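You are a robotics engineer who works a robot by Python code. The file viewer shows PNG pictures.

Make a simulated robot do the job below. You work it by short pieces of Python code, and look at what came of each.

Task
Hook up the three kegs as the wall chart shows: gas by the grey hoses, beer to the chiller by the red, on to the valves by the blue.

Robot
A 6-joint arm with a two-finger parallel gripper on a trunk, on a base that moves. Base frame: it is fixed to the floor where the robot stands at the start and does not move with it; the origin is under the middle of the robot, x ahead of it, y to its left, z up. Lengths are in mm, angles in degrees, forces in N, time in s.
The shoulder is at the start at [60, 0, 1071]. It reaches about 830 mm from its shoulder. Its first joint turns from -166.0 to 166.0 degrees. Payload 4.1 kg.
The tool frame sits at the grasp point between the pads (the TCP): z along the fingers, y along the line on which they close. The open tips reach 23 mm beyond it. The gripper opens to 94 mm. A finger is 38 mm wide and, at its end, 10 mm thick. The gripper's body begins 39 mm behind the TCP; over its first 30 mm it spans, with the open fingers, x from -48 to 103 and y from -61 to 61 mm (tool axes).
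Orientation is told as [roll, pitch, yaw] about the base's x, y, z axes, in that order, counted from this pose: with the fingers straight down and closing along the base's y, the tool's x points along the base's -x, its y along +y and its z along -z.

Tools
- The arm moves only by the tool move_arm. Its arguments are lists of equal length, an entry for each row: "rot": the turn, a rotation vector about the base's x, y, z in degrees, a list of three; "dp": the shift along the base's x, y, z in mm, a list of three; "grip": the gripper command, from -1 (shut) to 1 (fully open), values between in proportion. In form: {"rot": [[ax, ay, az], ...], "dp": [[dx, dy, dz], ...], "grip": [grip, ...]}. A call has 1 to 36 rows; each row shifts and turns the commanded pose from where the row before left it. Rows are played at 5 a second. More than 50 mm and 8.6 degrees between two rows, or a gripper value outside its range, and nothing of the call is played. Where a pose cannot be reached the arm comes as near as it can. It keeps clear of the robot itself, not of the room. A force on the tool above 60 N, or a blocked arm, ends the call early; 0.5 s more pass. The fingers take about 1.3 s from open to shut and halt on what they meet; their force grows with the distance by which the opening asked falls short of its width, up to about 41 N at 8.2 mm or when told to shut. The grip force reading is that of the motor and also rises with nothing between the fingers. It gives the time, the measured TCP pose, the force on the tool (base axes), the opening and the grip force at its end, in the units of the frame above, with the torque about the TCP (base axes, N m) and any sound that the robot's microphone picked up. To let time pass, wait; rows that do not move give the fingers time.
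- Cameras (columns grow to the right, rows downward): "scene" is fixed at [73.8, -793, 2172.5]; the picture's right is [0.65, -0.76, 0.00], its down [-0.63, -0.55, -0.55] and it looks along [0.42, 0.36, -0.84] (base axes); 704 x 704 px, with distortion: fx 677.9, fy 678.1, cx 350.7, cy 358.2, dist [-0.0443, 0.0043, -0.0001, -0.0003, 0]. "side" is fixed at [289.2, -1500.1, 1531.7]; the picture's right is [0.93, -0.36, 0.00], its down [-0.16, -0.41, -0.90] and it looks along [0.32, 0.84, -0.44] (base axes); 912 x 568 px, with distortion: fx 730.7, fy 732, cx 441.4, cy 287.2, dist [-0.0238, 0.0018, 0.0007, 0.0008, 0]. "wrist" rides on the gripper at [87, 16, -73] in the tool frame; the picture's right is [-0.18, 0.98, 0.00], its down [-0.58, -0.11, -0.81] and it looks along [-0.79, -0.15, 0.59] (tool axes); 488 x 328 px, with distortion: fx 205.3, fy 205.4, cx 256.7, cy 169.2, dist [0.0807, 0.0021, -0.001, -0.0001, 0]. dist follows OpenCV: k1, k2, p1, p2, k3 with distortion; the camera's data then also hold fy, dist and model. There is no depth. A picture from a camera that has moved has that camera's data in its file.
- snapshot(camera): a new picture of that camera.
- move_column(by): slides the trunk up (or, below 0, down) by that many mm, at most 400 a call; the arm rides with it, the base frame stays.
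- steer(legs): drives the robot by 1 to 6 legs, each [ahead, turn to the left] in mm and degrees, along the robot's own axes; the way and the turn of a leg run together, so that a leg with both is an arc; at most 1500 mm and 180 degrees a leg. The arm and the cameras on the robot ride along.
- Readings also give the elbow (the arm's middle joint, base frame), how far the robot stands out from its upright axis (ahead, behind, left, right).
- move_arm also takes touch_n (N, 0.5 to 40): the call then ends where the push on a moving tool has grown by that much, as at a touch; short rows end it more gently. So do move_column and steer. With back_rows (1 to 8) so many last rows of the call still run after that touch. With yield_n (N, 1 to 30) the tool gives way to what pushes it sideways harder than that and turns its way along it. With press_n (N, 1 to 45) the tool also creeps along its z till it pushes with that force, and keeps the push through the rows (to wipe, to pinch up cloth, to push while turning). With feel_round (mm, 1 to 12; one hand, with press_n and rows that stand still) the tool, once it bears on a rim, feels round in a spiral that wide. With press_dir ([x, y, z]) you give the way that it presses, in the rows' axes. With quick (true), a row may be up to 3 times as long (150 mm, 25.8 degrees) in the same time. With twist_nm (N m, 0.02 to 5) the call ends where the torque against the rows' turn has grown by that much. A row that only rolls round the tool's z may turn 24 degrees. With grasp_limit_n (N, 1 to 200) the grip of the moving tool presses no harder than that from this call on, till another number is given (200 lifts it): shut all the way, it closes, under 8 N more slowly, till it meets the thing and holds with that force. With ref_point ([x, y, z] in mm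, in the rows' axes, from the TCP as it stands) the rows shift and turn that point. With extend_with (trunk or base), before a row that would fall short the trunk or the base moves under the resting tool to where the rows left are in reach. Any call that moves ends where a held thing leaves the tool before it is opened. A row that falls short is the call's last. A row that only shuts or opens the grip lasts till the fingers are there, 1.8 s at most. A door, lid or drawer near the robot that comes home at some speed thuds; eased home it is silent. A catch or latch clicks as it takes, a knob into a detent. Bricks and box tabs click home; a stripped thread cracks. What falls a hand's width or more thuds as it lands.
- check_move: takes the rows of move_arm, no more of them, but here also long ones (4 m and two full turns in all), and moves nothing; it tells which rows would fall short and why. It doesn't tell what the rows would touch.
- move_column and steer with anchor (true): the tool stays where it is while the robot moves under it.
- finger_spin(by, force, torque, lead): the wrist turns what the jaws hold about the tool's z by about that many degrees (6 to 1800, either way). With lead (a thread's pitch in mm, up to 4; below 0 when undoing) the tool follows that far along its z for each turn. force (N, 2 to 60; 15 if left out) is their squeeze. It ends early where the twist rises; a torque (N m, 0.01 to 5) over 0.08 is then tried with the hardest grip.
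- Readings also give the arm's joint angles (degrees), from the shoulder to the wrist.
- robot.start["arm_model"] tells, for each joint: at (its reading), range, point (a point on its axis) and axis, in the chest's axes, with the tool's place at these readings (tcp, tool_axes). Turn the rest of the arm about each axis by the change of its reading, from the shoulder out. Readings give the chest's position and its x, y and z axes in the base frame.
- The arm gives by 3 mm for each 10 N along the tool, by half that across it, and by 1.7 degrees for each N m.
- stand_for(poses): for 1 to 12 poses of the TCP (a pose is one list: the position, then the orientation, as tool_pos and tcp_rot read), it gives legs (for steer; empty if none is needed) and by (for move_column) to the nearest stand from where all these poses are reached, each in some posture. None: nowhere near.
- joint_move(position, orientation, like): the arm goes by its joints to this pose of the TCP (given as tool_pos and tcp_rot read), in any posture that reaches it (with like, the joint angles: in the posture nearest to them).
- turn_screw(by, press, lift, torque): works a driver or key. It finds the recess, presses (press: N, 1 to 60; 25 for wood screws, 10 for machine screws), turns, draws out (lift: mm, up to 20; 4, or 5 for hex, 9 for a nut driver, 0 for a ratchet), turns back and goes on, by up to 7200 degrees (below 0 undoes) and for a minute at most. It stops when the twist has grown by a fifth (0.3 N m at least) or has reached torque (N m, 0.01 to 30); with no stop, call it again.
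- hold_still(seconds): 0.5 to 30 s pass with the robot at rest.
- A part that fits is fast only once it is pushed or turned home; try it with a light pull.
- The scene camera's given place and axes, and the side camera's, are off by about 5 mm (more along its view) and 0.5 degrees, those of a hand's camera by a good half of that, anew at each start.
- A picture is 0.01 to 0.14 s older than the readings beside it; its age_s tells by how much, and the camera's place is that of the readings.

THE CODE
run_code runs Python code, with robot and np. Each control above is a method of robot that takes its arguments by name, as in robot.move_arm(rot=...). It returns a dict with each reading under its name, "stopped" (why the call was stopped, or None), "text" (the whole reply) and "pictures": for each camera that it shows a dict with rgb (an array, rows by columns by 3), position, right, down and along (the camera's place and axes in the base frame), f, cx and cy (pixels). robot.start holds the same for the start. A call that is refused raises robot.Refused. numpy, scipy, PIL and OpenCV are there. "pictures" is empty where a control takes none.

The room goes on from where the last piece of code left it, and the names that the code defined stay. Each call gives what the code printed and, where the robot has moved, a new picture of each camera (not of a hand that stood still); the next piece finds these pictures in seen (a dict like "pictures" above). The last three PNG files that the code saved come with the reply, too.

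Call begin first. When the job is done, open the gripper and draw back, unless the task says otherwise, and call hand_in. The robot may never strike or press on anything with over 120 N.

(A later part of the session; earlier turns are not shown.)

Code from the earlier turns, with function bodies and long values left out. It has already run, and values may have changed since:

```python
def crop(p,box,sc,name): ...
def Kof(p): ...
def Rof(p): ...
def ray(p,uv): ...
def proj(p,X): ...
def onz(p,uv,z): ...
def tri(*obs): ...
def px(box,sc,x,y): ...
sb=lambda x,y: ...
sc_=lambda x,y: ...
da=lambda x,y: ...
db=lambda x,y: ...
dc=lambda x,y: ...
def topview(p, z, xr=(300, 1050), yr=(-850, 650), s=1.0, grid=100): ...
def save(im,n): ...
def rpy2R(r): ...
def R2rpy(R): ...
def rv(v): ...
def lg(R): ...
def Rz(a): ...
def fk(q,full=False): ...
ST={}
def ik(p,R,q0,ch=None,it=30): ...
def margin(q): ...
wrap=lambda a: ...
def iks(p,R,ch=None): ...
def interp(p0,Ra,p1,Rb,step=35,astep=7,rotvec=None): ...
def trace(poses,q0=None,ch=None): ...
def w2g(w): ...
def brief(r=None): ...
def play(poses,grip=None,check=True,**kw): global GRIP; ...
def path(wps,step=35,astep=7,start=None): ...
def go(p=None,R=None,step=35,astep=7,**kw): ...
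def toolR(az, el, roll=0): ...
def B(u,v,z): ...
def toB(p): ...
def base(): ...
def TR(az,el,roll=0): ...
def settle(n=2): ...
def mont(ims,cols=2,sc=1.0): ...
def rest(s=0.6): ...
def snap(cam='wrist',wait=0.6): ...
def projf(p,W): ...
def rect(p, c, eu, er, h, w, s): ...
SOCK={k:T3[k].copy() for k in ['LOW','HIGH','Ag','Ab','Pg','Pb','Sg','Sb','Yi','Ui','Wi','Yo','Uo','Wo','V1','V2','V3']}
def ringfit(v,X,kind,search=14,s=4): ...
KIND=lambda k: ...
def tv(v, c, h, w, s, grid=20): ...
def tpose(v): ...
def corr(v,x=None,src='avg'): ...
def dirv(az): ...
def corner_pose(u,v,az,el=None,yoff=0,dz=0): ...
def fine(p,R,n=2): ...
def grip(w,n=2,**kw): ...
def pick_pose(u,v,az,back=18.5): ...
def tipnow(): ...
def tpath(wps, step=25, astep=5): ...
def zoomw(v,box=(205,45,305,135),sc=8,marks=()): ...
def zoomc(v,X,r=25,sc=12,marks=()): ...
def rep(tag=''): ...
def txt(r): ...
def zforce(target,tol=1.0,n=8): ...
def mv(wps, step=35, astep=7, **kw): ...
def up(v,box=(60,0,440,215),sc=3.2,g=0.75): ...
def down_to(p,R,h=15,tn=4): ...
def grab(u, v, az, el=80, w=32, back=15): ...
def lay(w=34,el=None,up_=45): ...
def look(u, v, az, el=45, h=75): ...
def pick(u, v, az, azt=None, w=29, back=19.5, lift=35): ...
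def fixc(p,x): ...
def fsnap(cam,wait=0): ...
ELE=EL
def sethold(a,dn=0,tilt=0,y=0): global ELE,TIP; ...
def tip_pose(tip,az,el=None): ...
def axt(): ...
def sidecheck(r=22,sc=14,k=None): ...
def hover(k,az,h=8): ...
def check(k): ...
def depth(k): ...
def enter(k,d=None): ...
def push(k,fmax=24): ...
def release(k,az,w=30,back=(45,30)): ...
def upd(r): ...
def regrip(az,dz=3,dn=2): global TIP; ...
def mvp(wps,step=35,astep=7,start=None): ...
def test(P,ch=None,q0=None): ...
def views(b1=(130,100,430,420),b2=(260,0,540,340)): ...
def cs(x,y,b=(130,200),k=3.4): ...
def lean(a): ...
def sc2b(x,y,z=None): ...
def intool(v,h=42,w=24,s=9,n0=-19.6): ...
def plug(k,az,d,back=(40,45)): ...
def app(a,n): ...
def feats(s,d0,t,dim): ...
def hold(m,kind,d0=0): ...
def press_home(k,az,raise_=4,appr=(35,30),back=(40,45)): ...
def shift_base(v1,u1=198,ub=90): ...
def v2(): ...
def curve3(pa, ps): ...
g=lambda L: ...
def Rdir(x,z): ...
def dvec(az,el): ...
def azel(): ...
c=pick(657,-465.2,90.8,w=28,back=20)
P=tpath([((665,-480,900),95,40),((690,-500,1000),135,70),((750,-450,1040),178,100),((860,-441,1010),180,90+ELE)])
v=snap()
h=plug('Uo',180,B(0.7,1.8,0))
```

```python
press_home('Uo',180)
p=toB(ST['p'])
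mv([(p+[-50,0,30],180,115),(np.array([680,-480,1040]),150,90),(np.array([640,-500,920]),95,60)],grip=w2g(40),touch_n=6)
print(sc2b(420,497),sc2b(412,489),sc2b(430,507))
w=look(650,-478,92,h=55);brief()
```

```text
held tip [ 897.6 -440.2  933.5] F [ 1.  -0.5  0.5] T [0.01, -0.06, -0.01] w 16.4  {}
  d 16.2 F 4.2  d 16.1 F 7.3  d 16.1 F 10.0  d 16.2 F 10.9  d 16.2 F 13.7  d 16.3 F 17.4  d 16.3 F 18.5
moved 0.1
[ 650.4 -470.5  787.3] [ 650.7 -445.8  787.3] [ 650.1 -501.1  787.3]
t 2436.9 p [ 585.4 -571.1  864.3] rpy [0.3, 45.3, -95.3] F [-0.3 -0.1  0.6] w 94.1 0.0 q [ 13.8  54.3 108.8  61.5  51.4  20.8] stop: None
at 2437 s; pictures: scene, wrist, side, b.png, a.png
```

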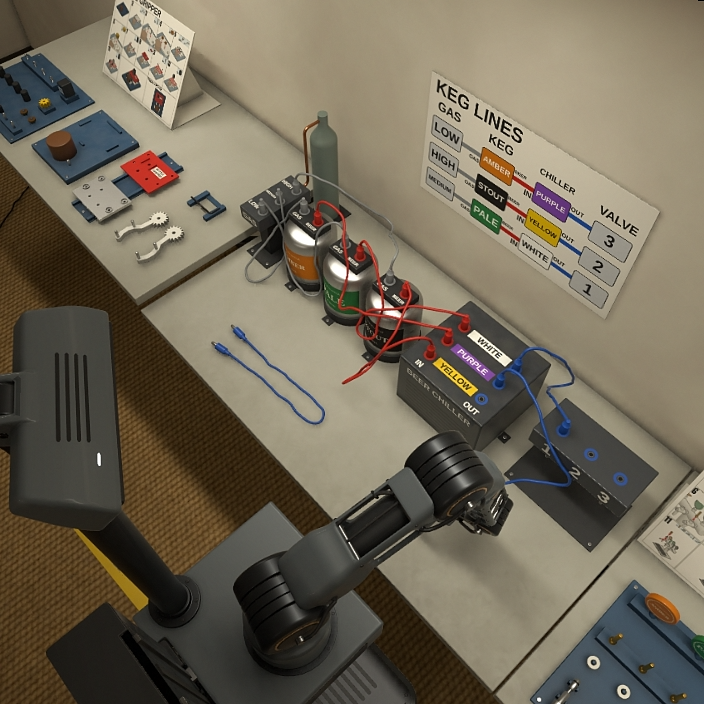

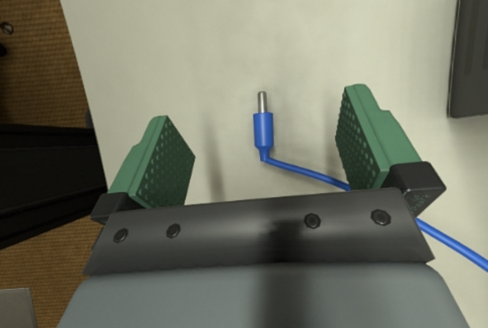

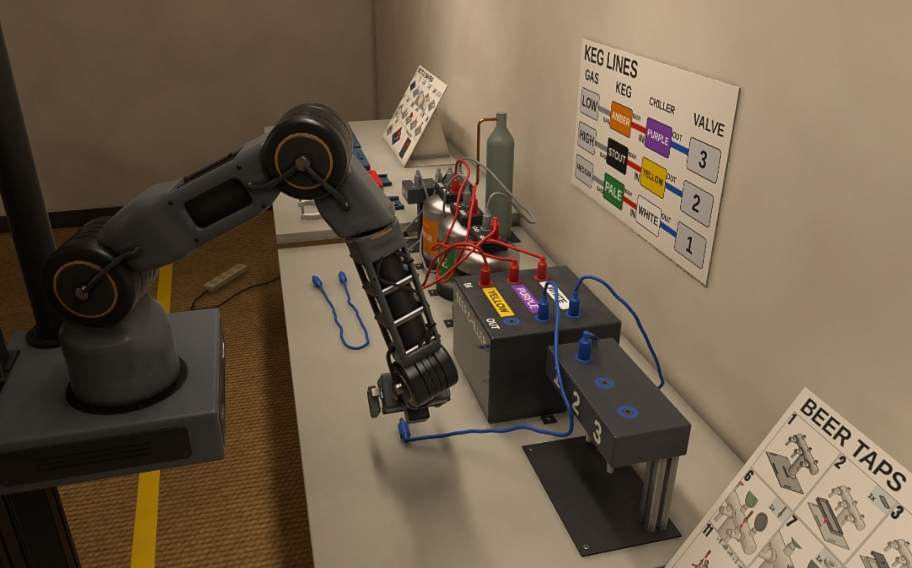

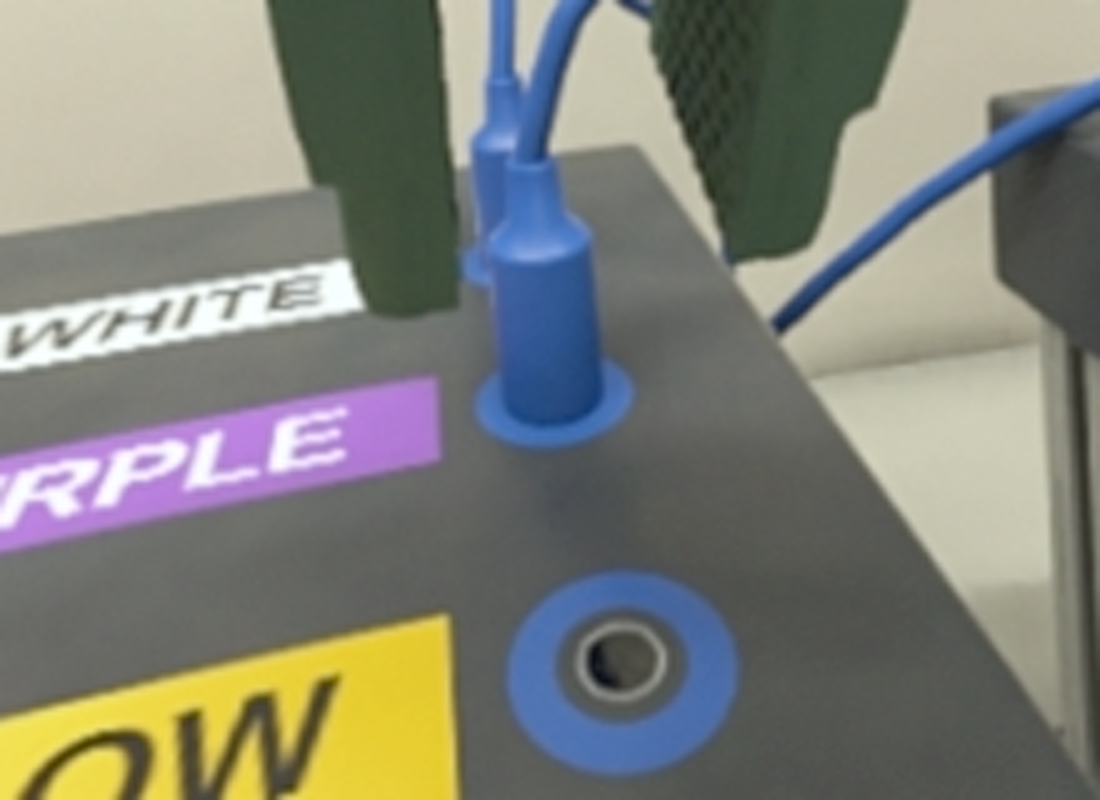

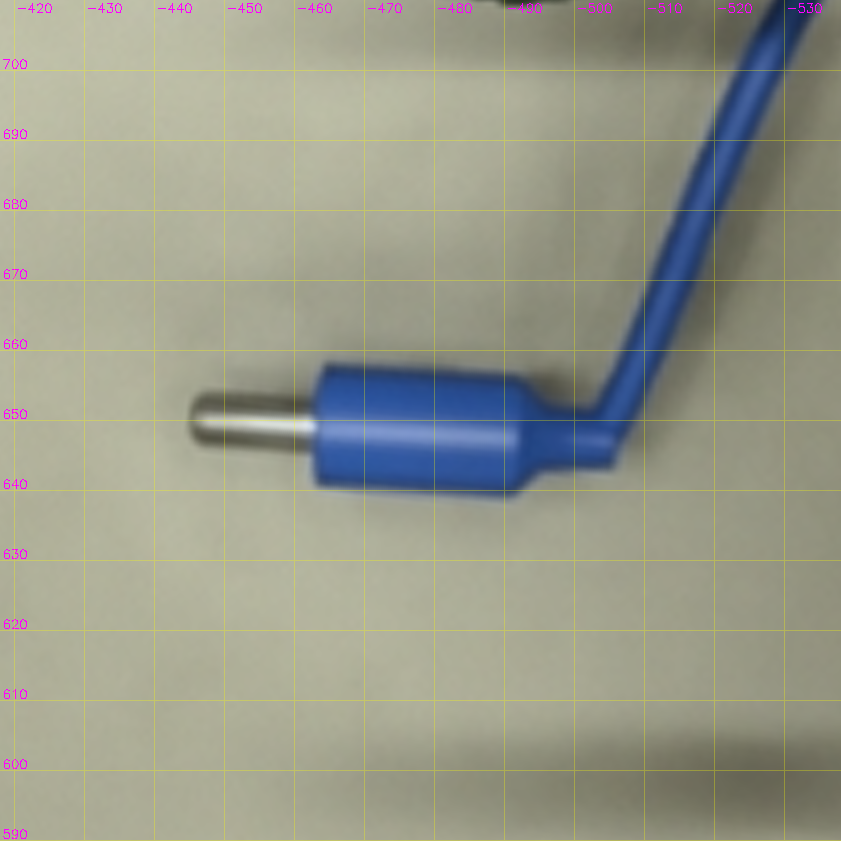

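```python
c=pick(649.3,-463.7,87.2,w=27,back=19.3)
```

```text
STOP stopped in row 9: the force on the tool changed by as much as was asked; the commanded pose now lies on the row's line, as far along as the tool got
touch at dz 0.4
z 808.2 F [ 0.  -0.5  0.6]
t 2445.3 p [ 580.9 -570.2  808.2] rpy [0.3, 61.9, -99.4] F [-0.2  0.5  0.3] w 16.6 40.6 q [18.4 71.1 98.7 70.3 65.  10.8] stop: None
t 2447.1 p [ 582.1 -569.6  841.7] rpy [0.3, 61.9, -99.4] F [-0.1  1.  -0.3] w 16.6 40.9 q [ 18.4  64.9 103.2  69.6  65.5  12.4] stop: None
at 2447 s; pictures: scene, wrist, side, a.png
```

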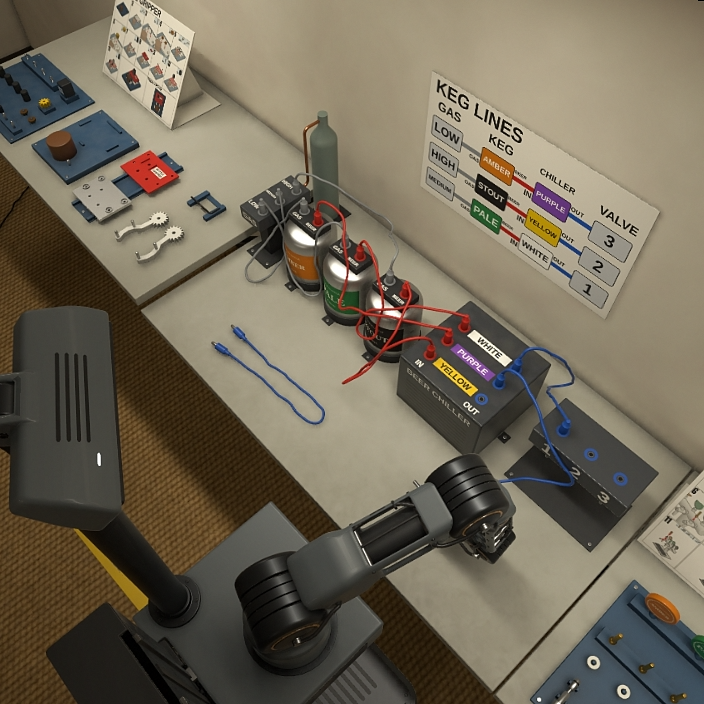

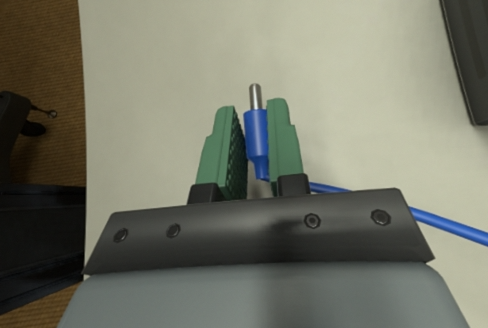

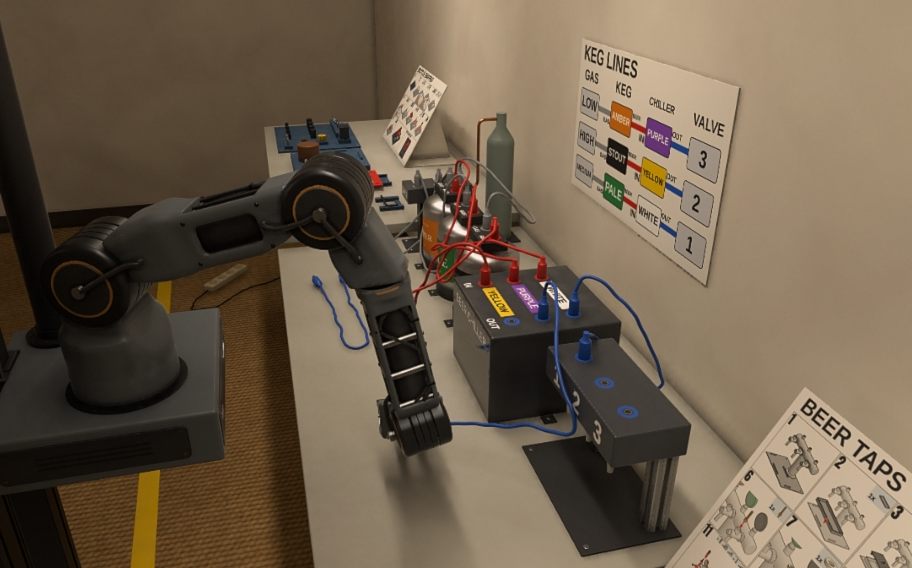

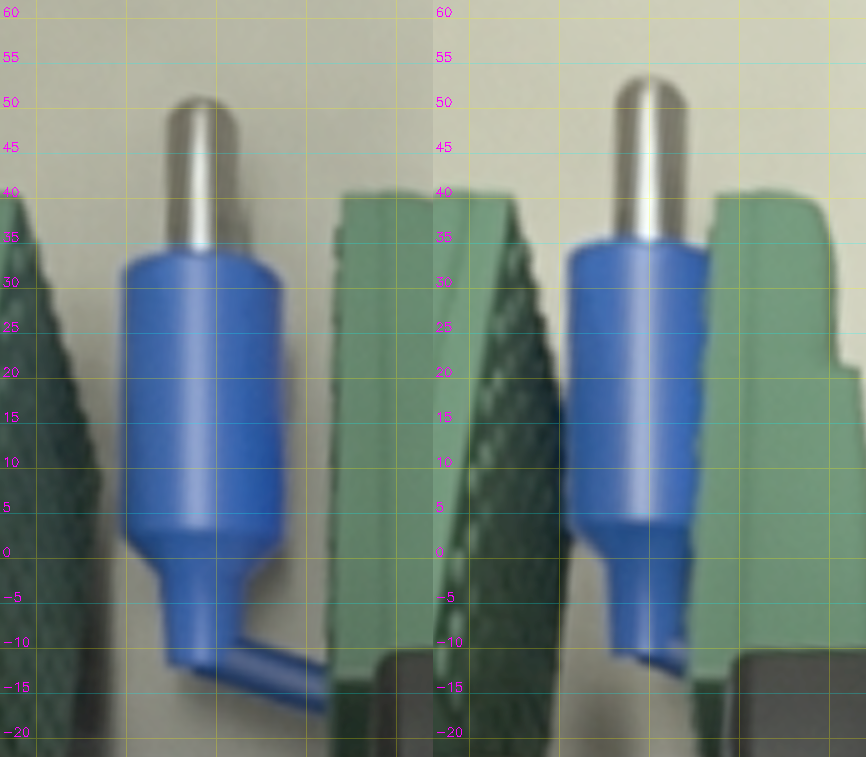

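```python
hold([53.5,35.5,3.9,-11.0],'b',d0=0.8);print(ELE)
P=tpath([((640,-500,880),95,40),((640,-640,950),140,70),((690,-760,1020),185,100),((800,-750,1020),185,90+ELE)])
play(P,touch_n=5);brief();v=snap();save(mont([intool(c),intool(v)],2),'a.png')
```

```text
s,d0,tilt [2.8 0.8 5.8] tip a,dn 49.7 5.5 res [ 0.1 -0.1  0.2 -0.2 -0.1]
33.77946938150608
t 2465.4 p [ 681.6 -843.7 1069.2] rpy [0.0, -33.5, -2.3] F [-1.4  0.5  0. ] w 16.6 41.0 q [ 29.4  32.   95.8  38.8  28.9 -63.8] stop: None
at 2466 s; pictures: scene, wrist, side, a.png
```

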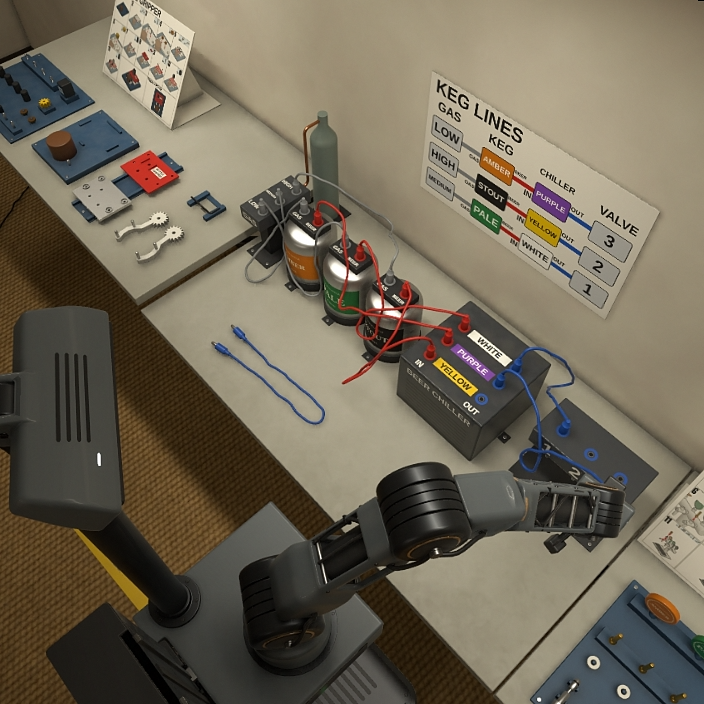

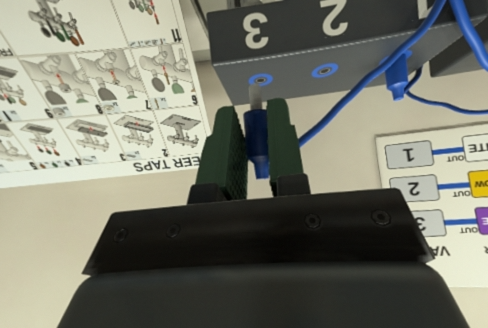

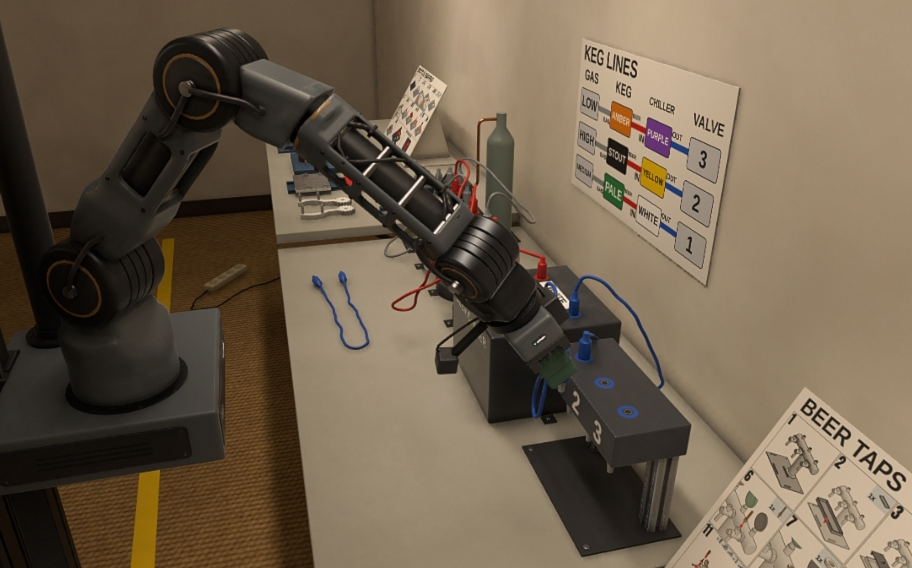

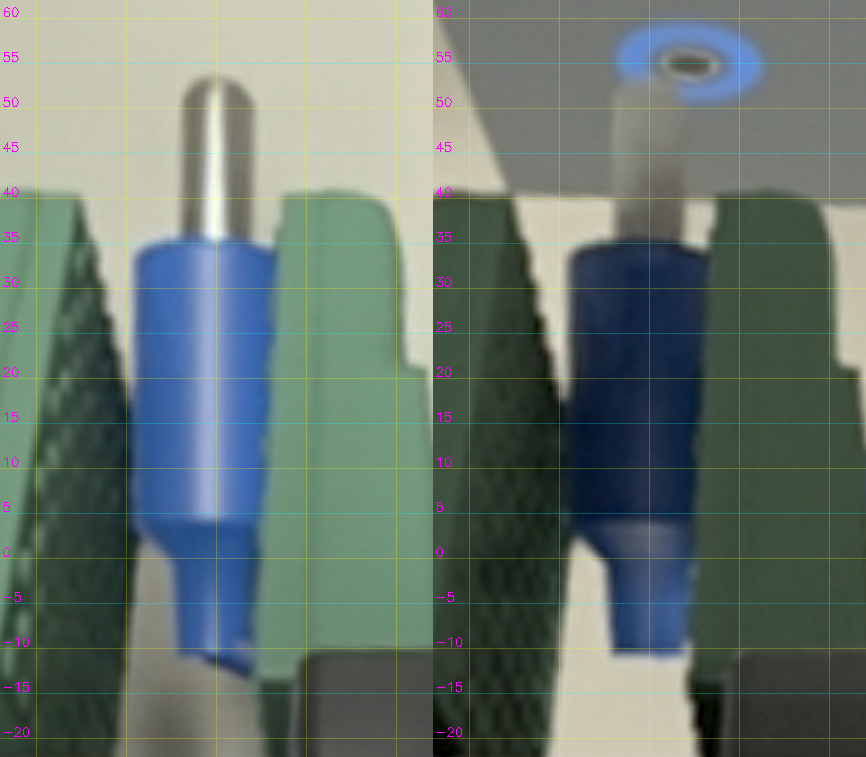

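```python
SOCK['V3']=B(897.5,-745.5,970)
play(tpath([((880,-746,1005),180,90+ELE)]),touch_n=5)
d=hover('V3',180)
```

```text
tip [ 898.3 -745.4  978. ] ring [ 897.2 -746.7  970. ] fit 0.93 0.05 [13.5  7.8] ring-tip [-1.1 -1.4 -8. ] F [ 0.1 -0.2  0.8]
at 2474 s; pictures: scene, wrist, side, a.png
```

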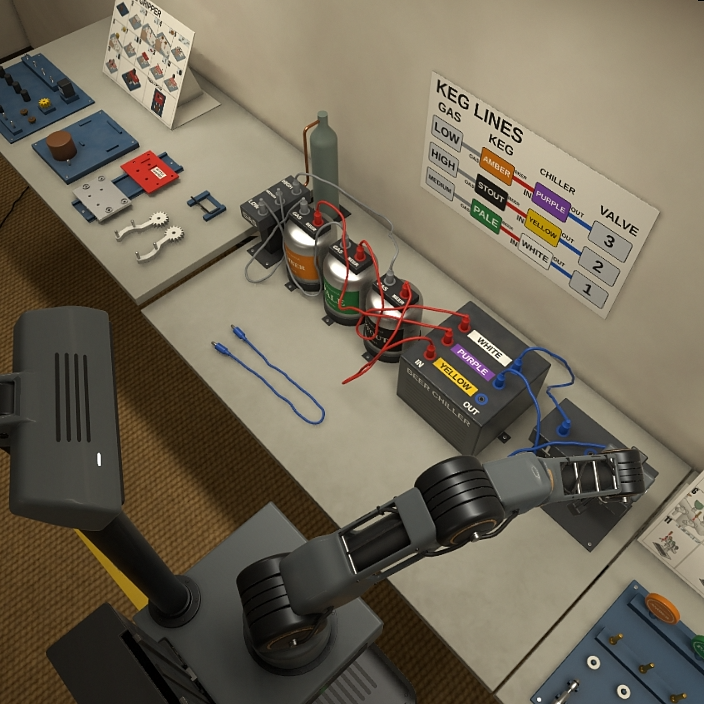

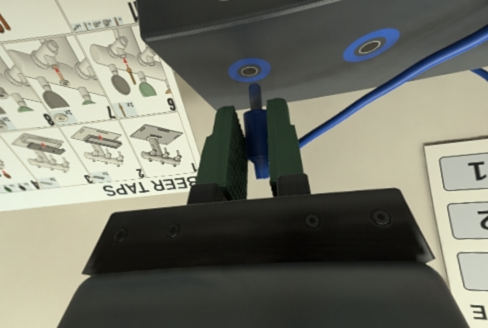

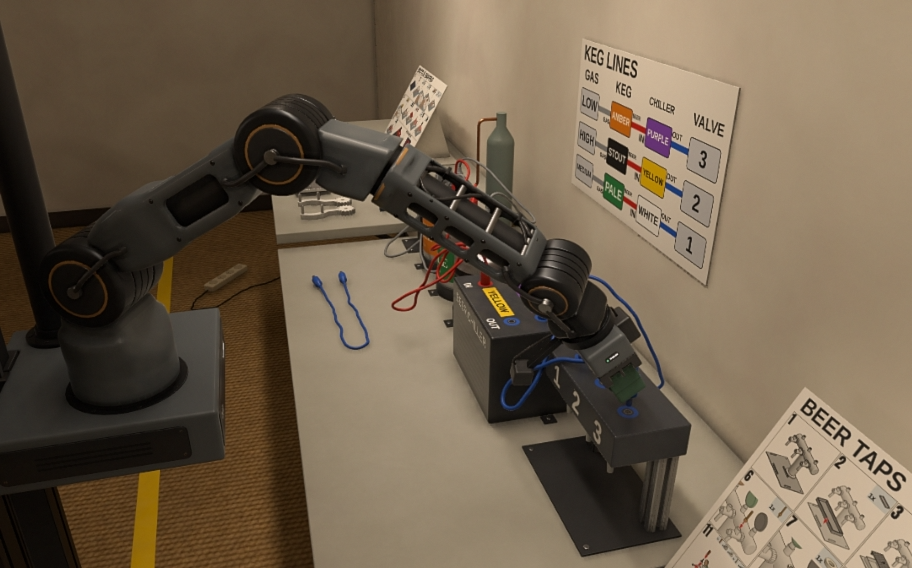

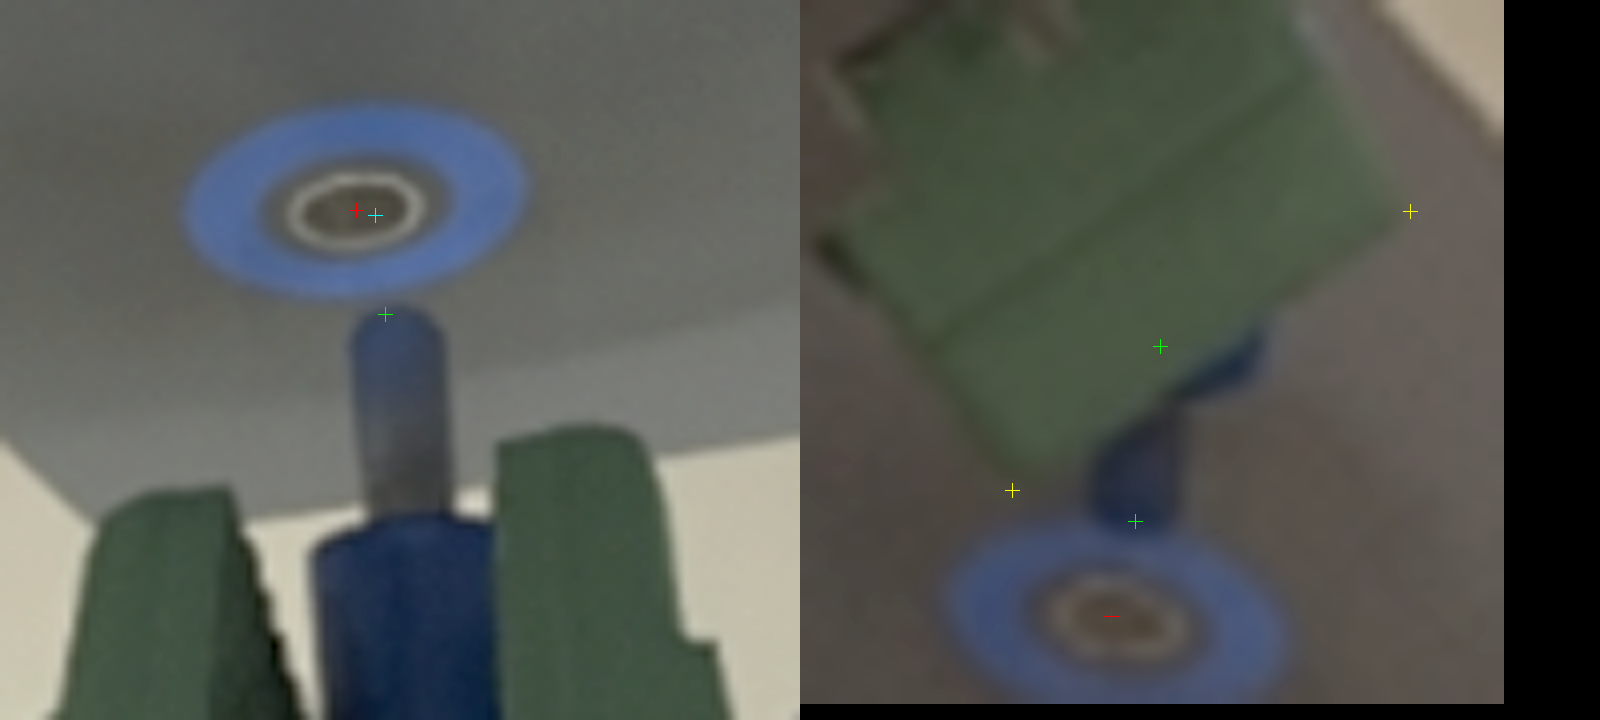

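```python
SOCK['V3']=B(897.2,-746.7,970)
h=plug('V3',180,B(-1.2,-2.1,0));print(h)
```

```text
entered 5.8 tip [ 896.5 -747.6  964.2] F [ 0.3 -1.2  2.5] T [0.01, -0.04, 0.03] w 16.6  {}
  d 6.3 F [-0.   0.1  4. ]   d 10.0 F [ 1.1 -0.3  3.4]   d 11.8 F [0.4 0.1 3.7]   d 12.3 F [0.3 0.9 5. ]   d 12.3 F [0.5 0.5 7.7]   d 13.8 F [-0.1  0.5 10.5]   d 14.1 F [-1.3  1.6 11.5]   d 14.4 F [-0.3  0.4 13.2] [heard snap ]   d 18.5 F [-0.5  1.   9.5] snap
pushed 18.6 heard True tip [ 896.7 -746.5  951.4] F [ 0.1  1.3 16.9] T [0.0, -0.23, 0.09] w 16.6  {}
pull 19.1 tip [ 895.7 -746.6  950.9] F [-1.4  0.2 -6.1] T [0.05, 0.08, 0.02] w 16.6  {}
clear tip [ 856.2 -746.8  998.4] F [-0.3  0.4  0.7] T [-0.02, 0.0, 0.02] w 30.6  {}
True
at 2500 s; pictures: scene, wrist, side, b.png
```

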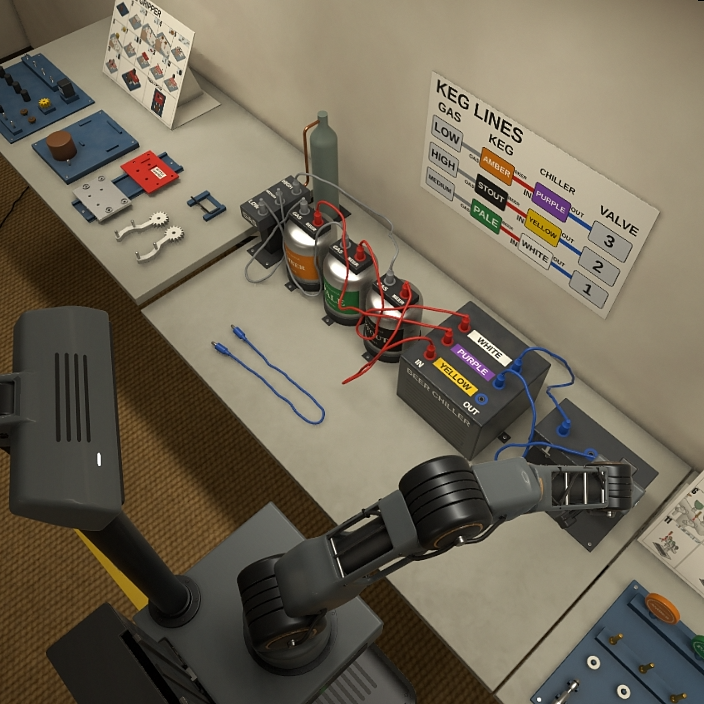

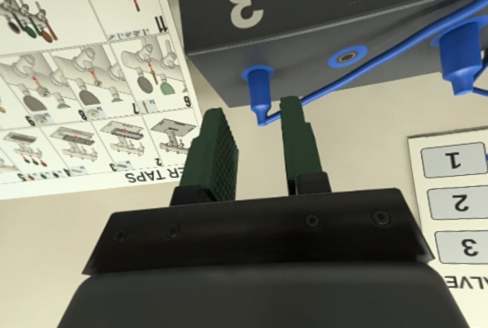

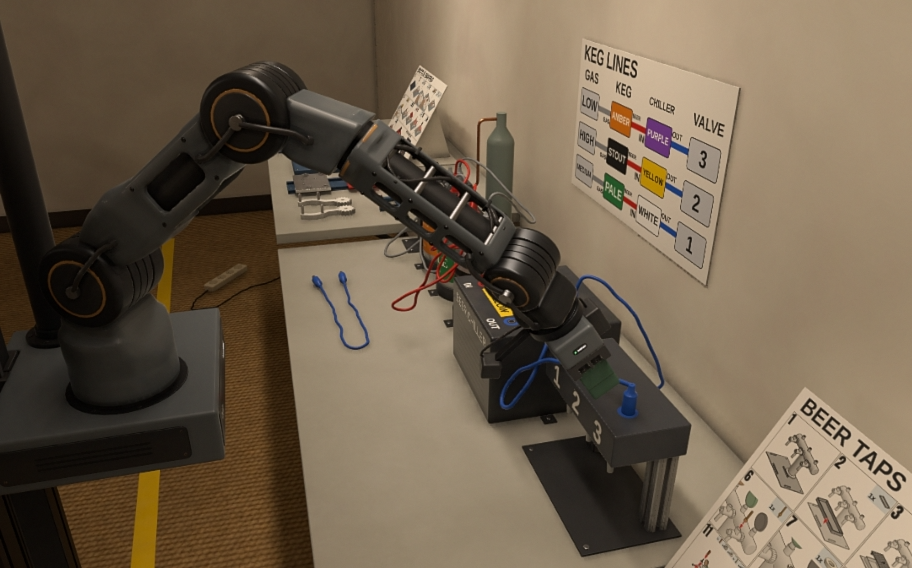

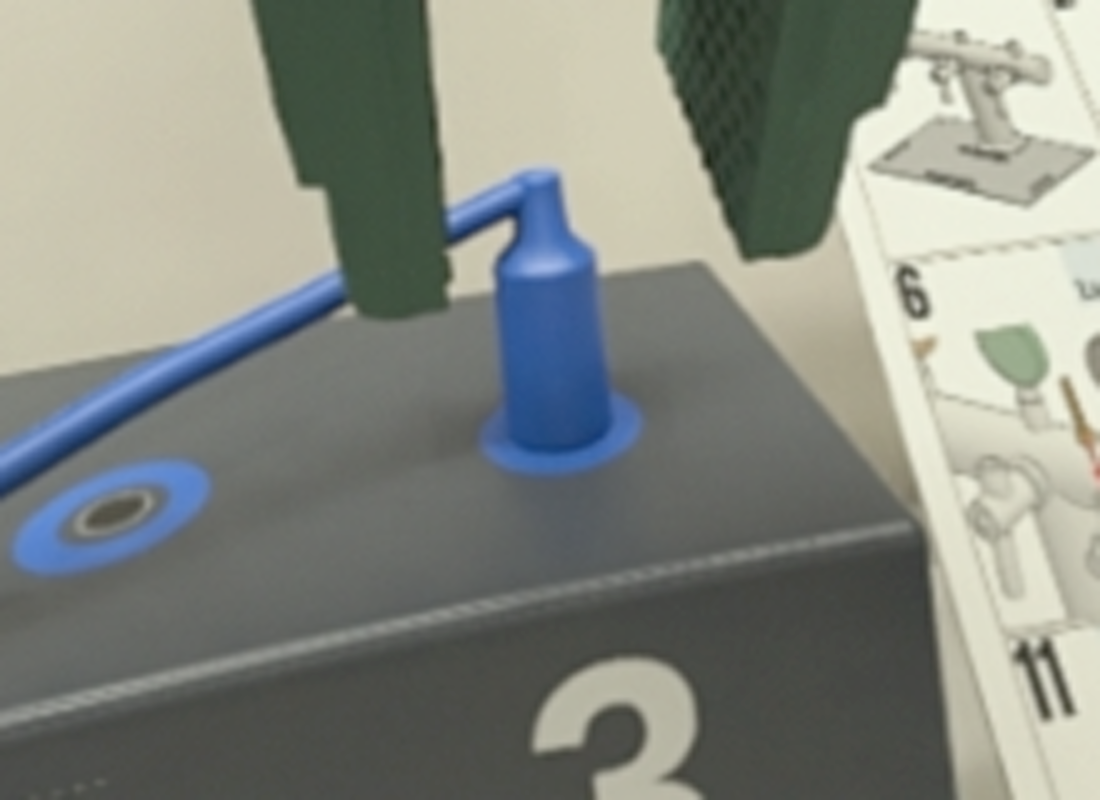

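```python
press_home('V3',180)
p=toB(ST['p'])
mv([(p+[-30,0,30],180,115),(np.array([850,-680,1080]),180,100)],grip=1,touch_n=6)
w=corr(snap());save(up(w,(60,0,460,200),3),'a.png')
mv([(np.array([680,-560,1080]),180,90),(np.array([600,-380,1080]),180,90)],touch_n=6)
crop(snap('scene',0),(440,320,680,560),4,'b.png');crop(snap('side',0),(460,240,720,500),4,'c.png')
```

```text
held tip [ 895.9 -746.8  953.2] F [-0.2 -0.4  1.6] T [-0.05, 0.01, 0.02] w 16.7  {}
  d 16.7 F 6.2  d 16.8 F 7.7  d 16.8 F 11.8  d 16.8 F 12.5  d 17.6 F 14.3  d 17.6 F 17.7  d 17.7 F 19.6
moved -0.3
at 2540 s; pictures: scene, wrist, side, a.png, b.png, c.png
```

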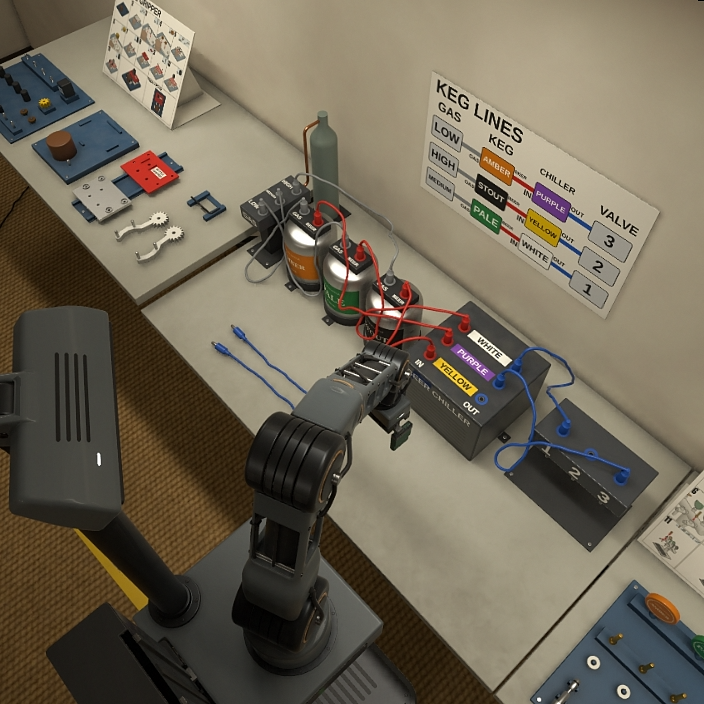

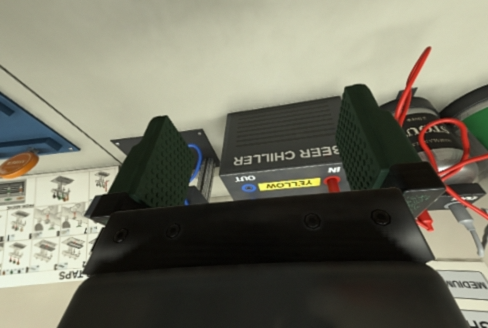

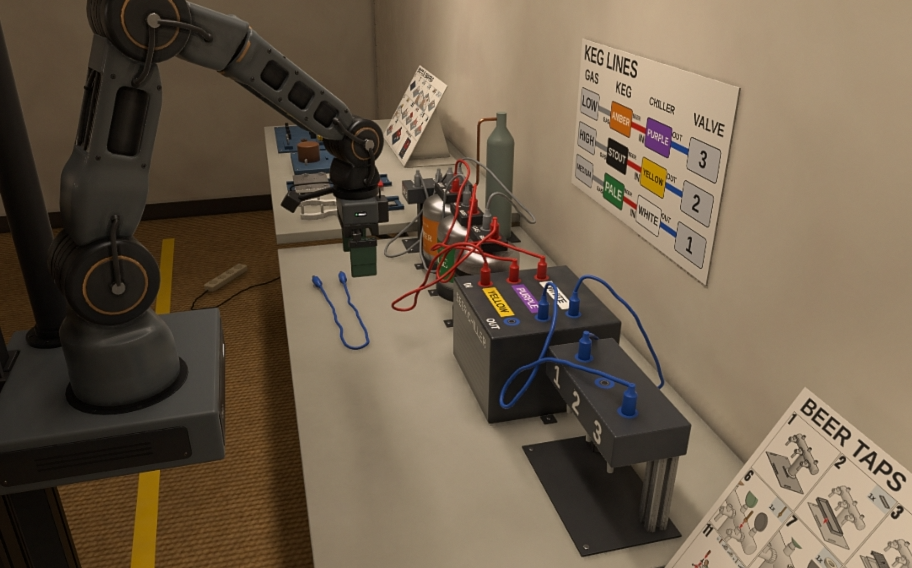

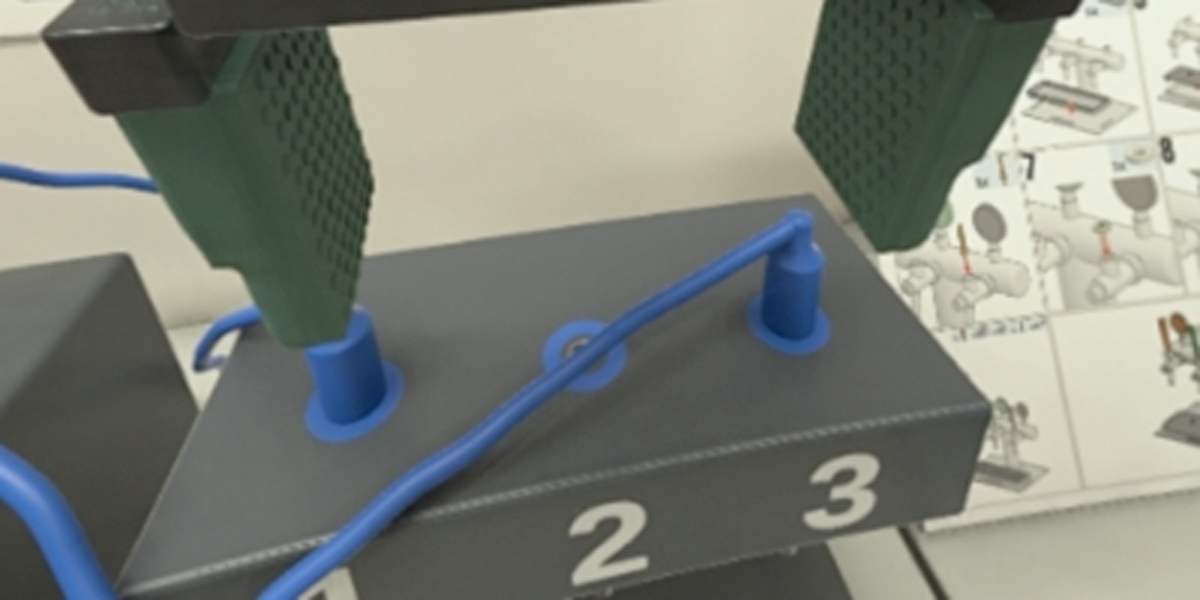

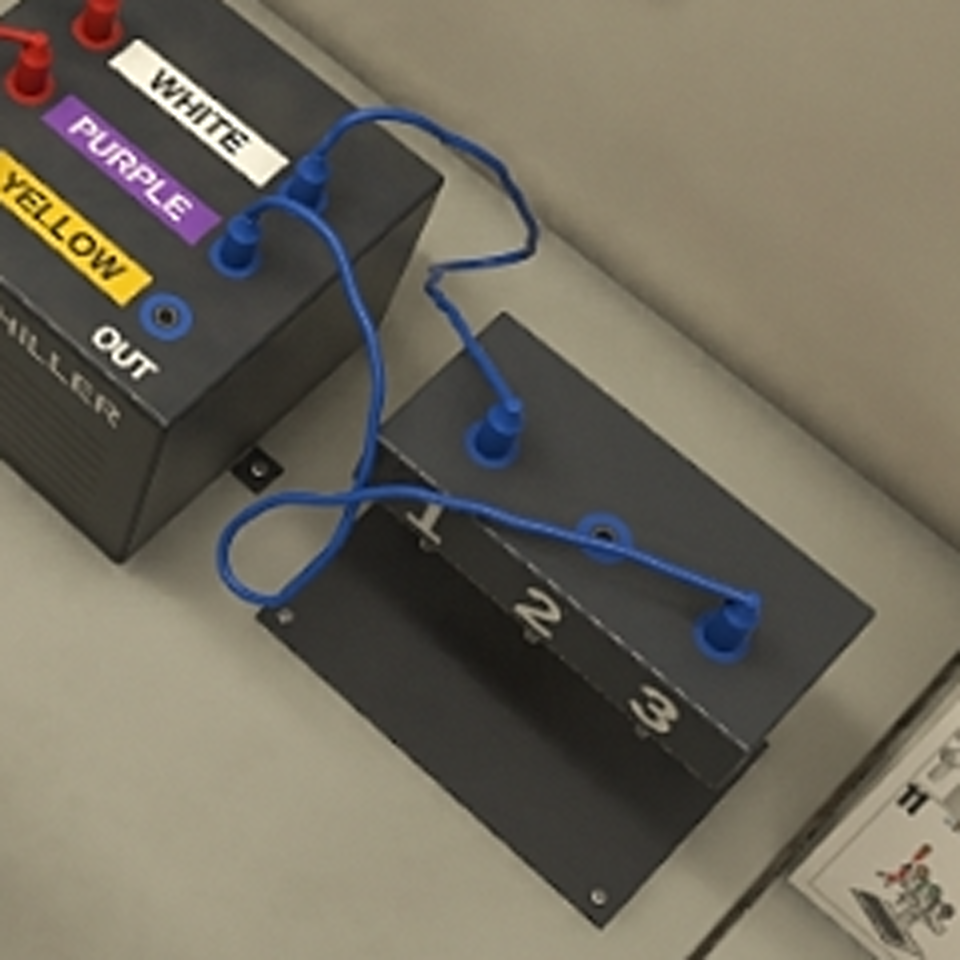

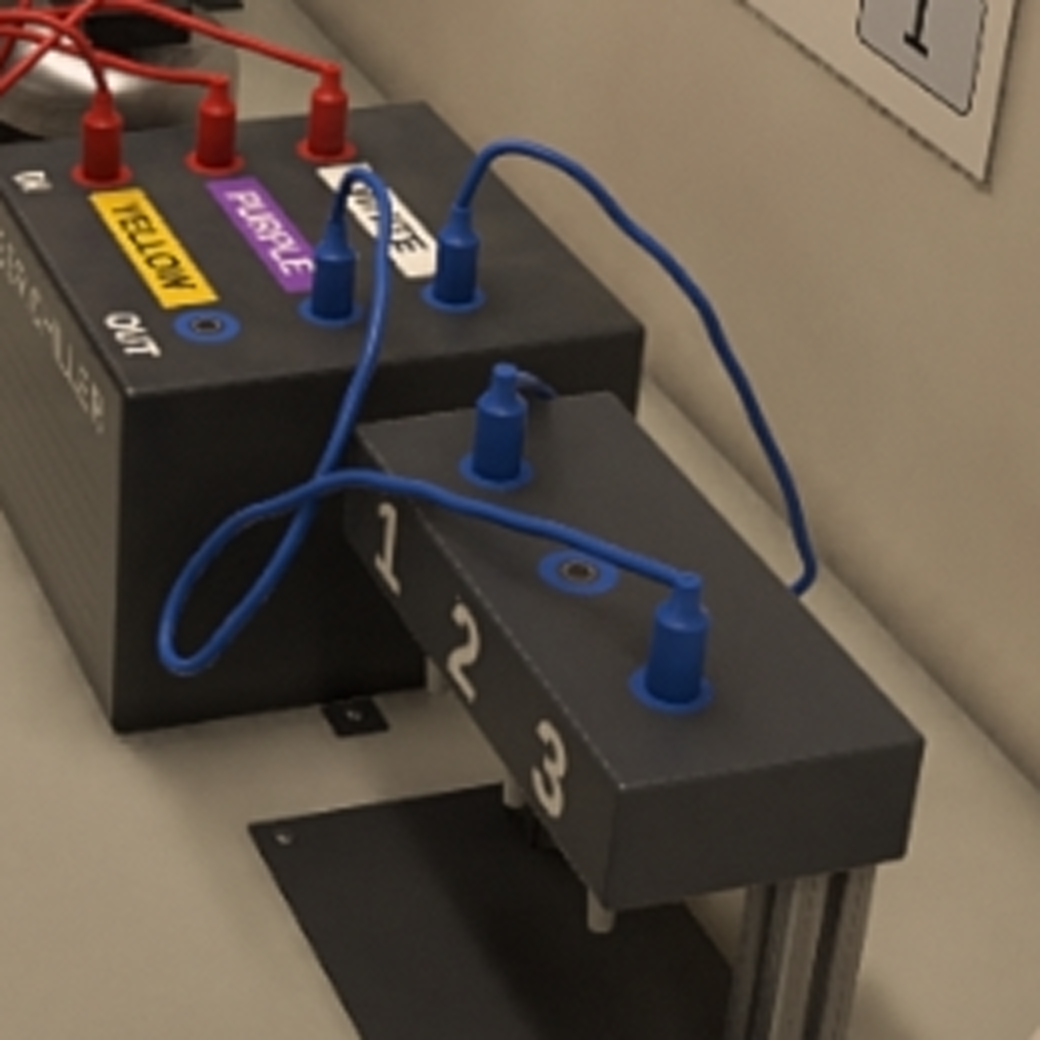

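```python
A=snap('scene',0);S=snap('side',0)
def curve(pa,ps):
    ps=np.array(ps,float);q=np.concatenate([np.linspace(ps[i],ps[i+1],12) for i in range(len(ps)-1)])
    for a in pa:
        r=[tri((A,a),(S,tuple(s))) for s in q];e=[np.max(np.abs(x[1])) for x in r];i=int(np.argmin(e));print(np.round(a,1),toB(r[i][0]),round(float(e[i]),2),q[i].round(0))
ca=lambda L:[(440+(x+.5)/4-.5,320+(y+.5)/4-.5) for x,y in L];cs=lambda L:[(460+(x+.5)/4-.5,240+(y+.5)/4-.5) for x,y in L]
curve(ca([(700,582),(600,545),(520,522),(440,497),(380,492),(300,497),(250,515),(222,560)]),cs([(680,585),(560,533),(480,512),(420,490),(360,479),(320,485),(250,515),(200,565),(165,620),(170,660)]))
curve(ca([(300,585),(340,530),(370,450),(378,370),(350,280),(310,215)]),cs([(200,665),(260,590),(310,500),(345,420),(375,340),(385,230),(370,180)]))
```

```text
[614.6 465.1] [ 897.3 -723.   993.5] 0.3 [621. 382.]
[589.6 455.9] [ 884.9 -677.9  982.4] 0.2 [598. 372.]
[569.6 450.1] [ 872.3 -642.8  971.2] 0.1 [578. 367.]
[549.6 443.9] [ 859.1 -606.2  961.2] 0.3 [559. 361.]
[534.6 442.6] [ 845.3 -582.5  950.5] 0.1 [544. 360.]
[514.6 443.9] [ 828.  -552.1  922.5] 0.3 [525. 367.]
[502.1 448.4] [ 814.8 -536.4  895.5] 0.5 [513. 377.]
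[495.1 459.6] [ 796.7 -539.1  872.2] 0.2 [502. 392.]
[514.6 465.9] [ 807.4 -578.9  890.3] 0.4 [518. 396.]
[524.6 452.1] [ 828.1 -578.3  924.5] 0.0 [531. 375.]
[532.1 432.1] [ 852.1 -566.4  964.1] 0.2 [545. 346.]
[534.1 412.1] [ 871.4 -546.5  996.9] 0.2 [554. 320.]
[527.1 389.6] [ 887.3 -509.  1018.9] 0.1 [555. 295.]
[517.1 373.4] [ 899.4 -470.9 1018.4] 2.3 [552. 285.]
at 2540 s; pictures: none, as the robot has not moved
```

```python
mv([(np.array([740,-600,1100]),150,90),(np.array([870,-656,1070]),110,90),(np.array([877,-656,1035]),110,90)],grip=w2g(22),touch_n=6);brief()
w=corr(snap());save(up(w,(100,0,420,200),4),'a.png')
save(mont([tv(w,(877,-656,z),50,50,6,10) for z in (975,990)],2),'b.png')
crop(snap('side',0),(460,240,720,500),4,'c.png')
```

```text
t 2558.5 p [ 788.5 -760.3 1033.6] rpy [0.0, -0.4, -76.6] F [0.4 0.  0.4] w 22.6 0.1 q [12.5 63.6 40.1 -0.3 76.2 58.1] stop: None
at 2559 s; pictures: scene, wrist, side, a.png, b.png, c.png
```

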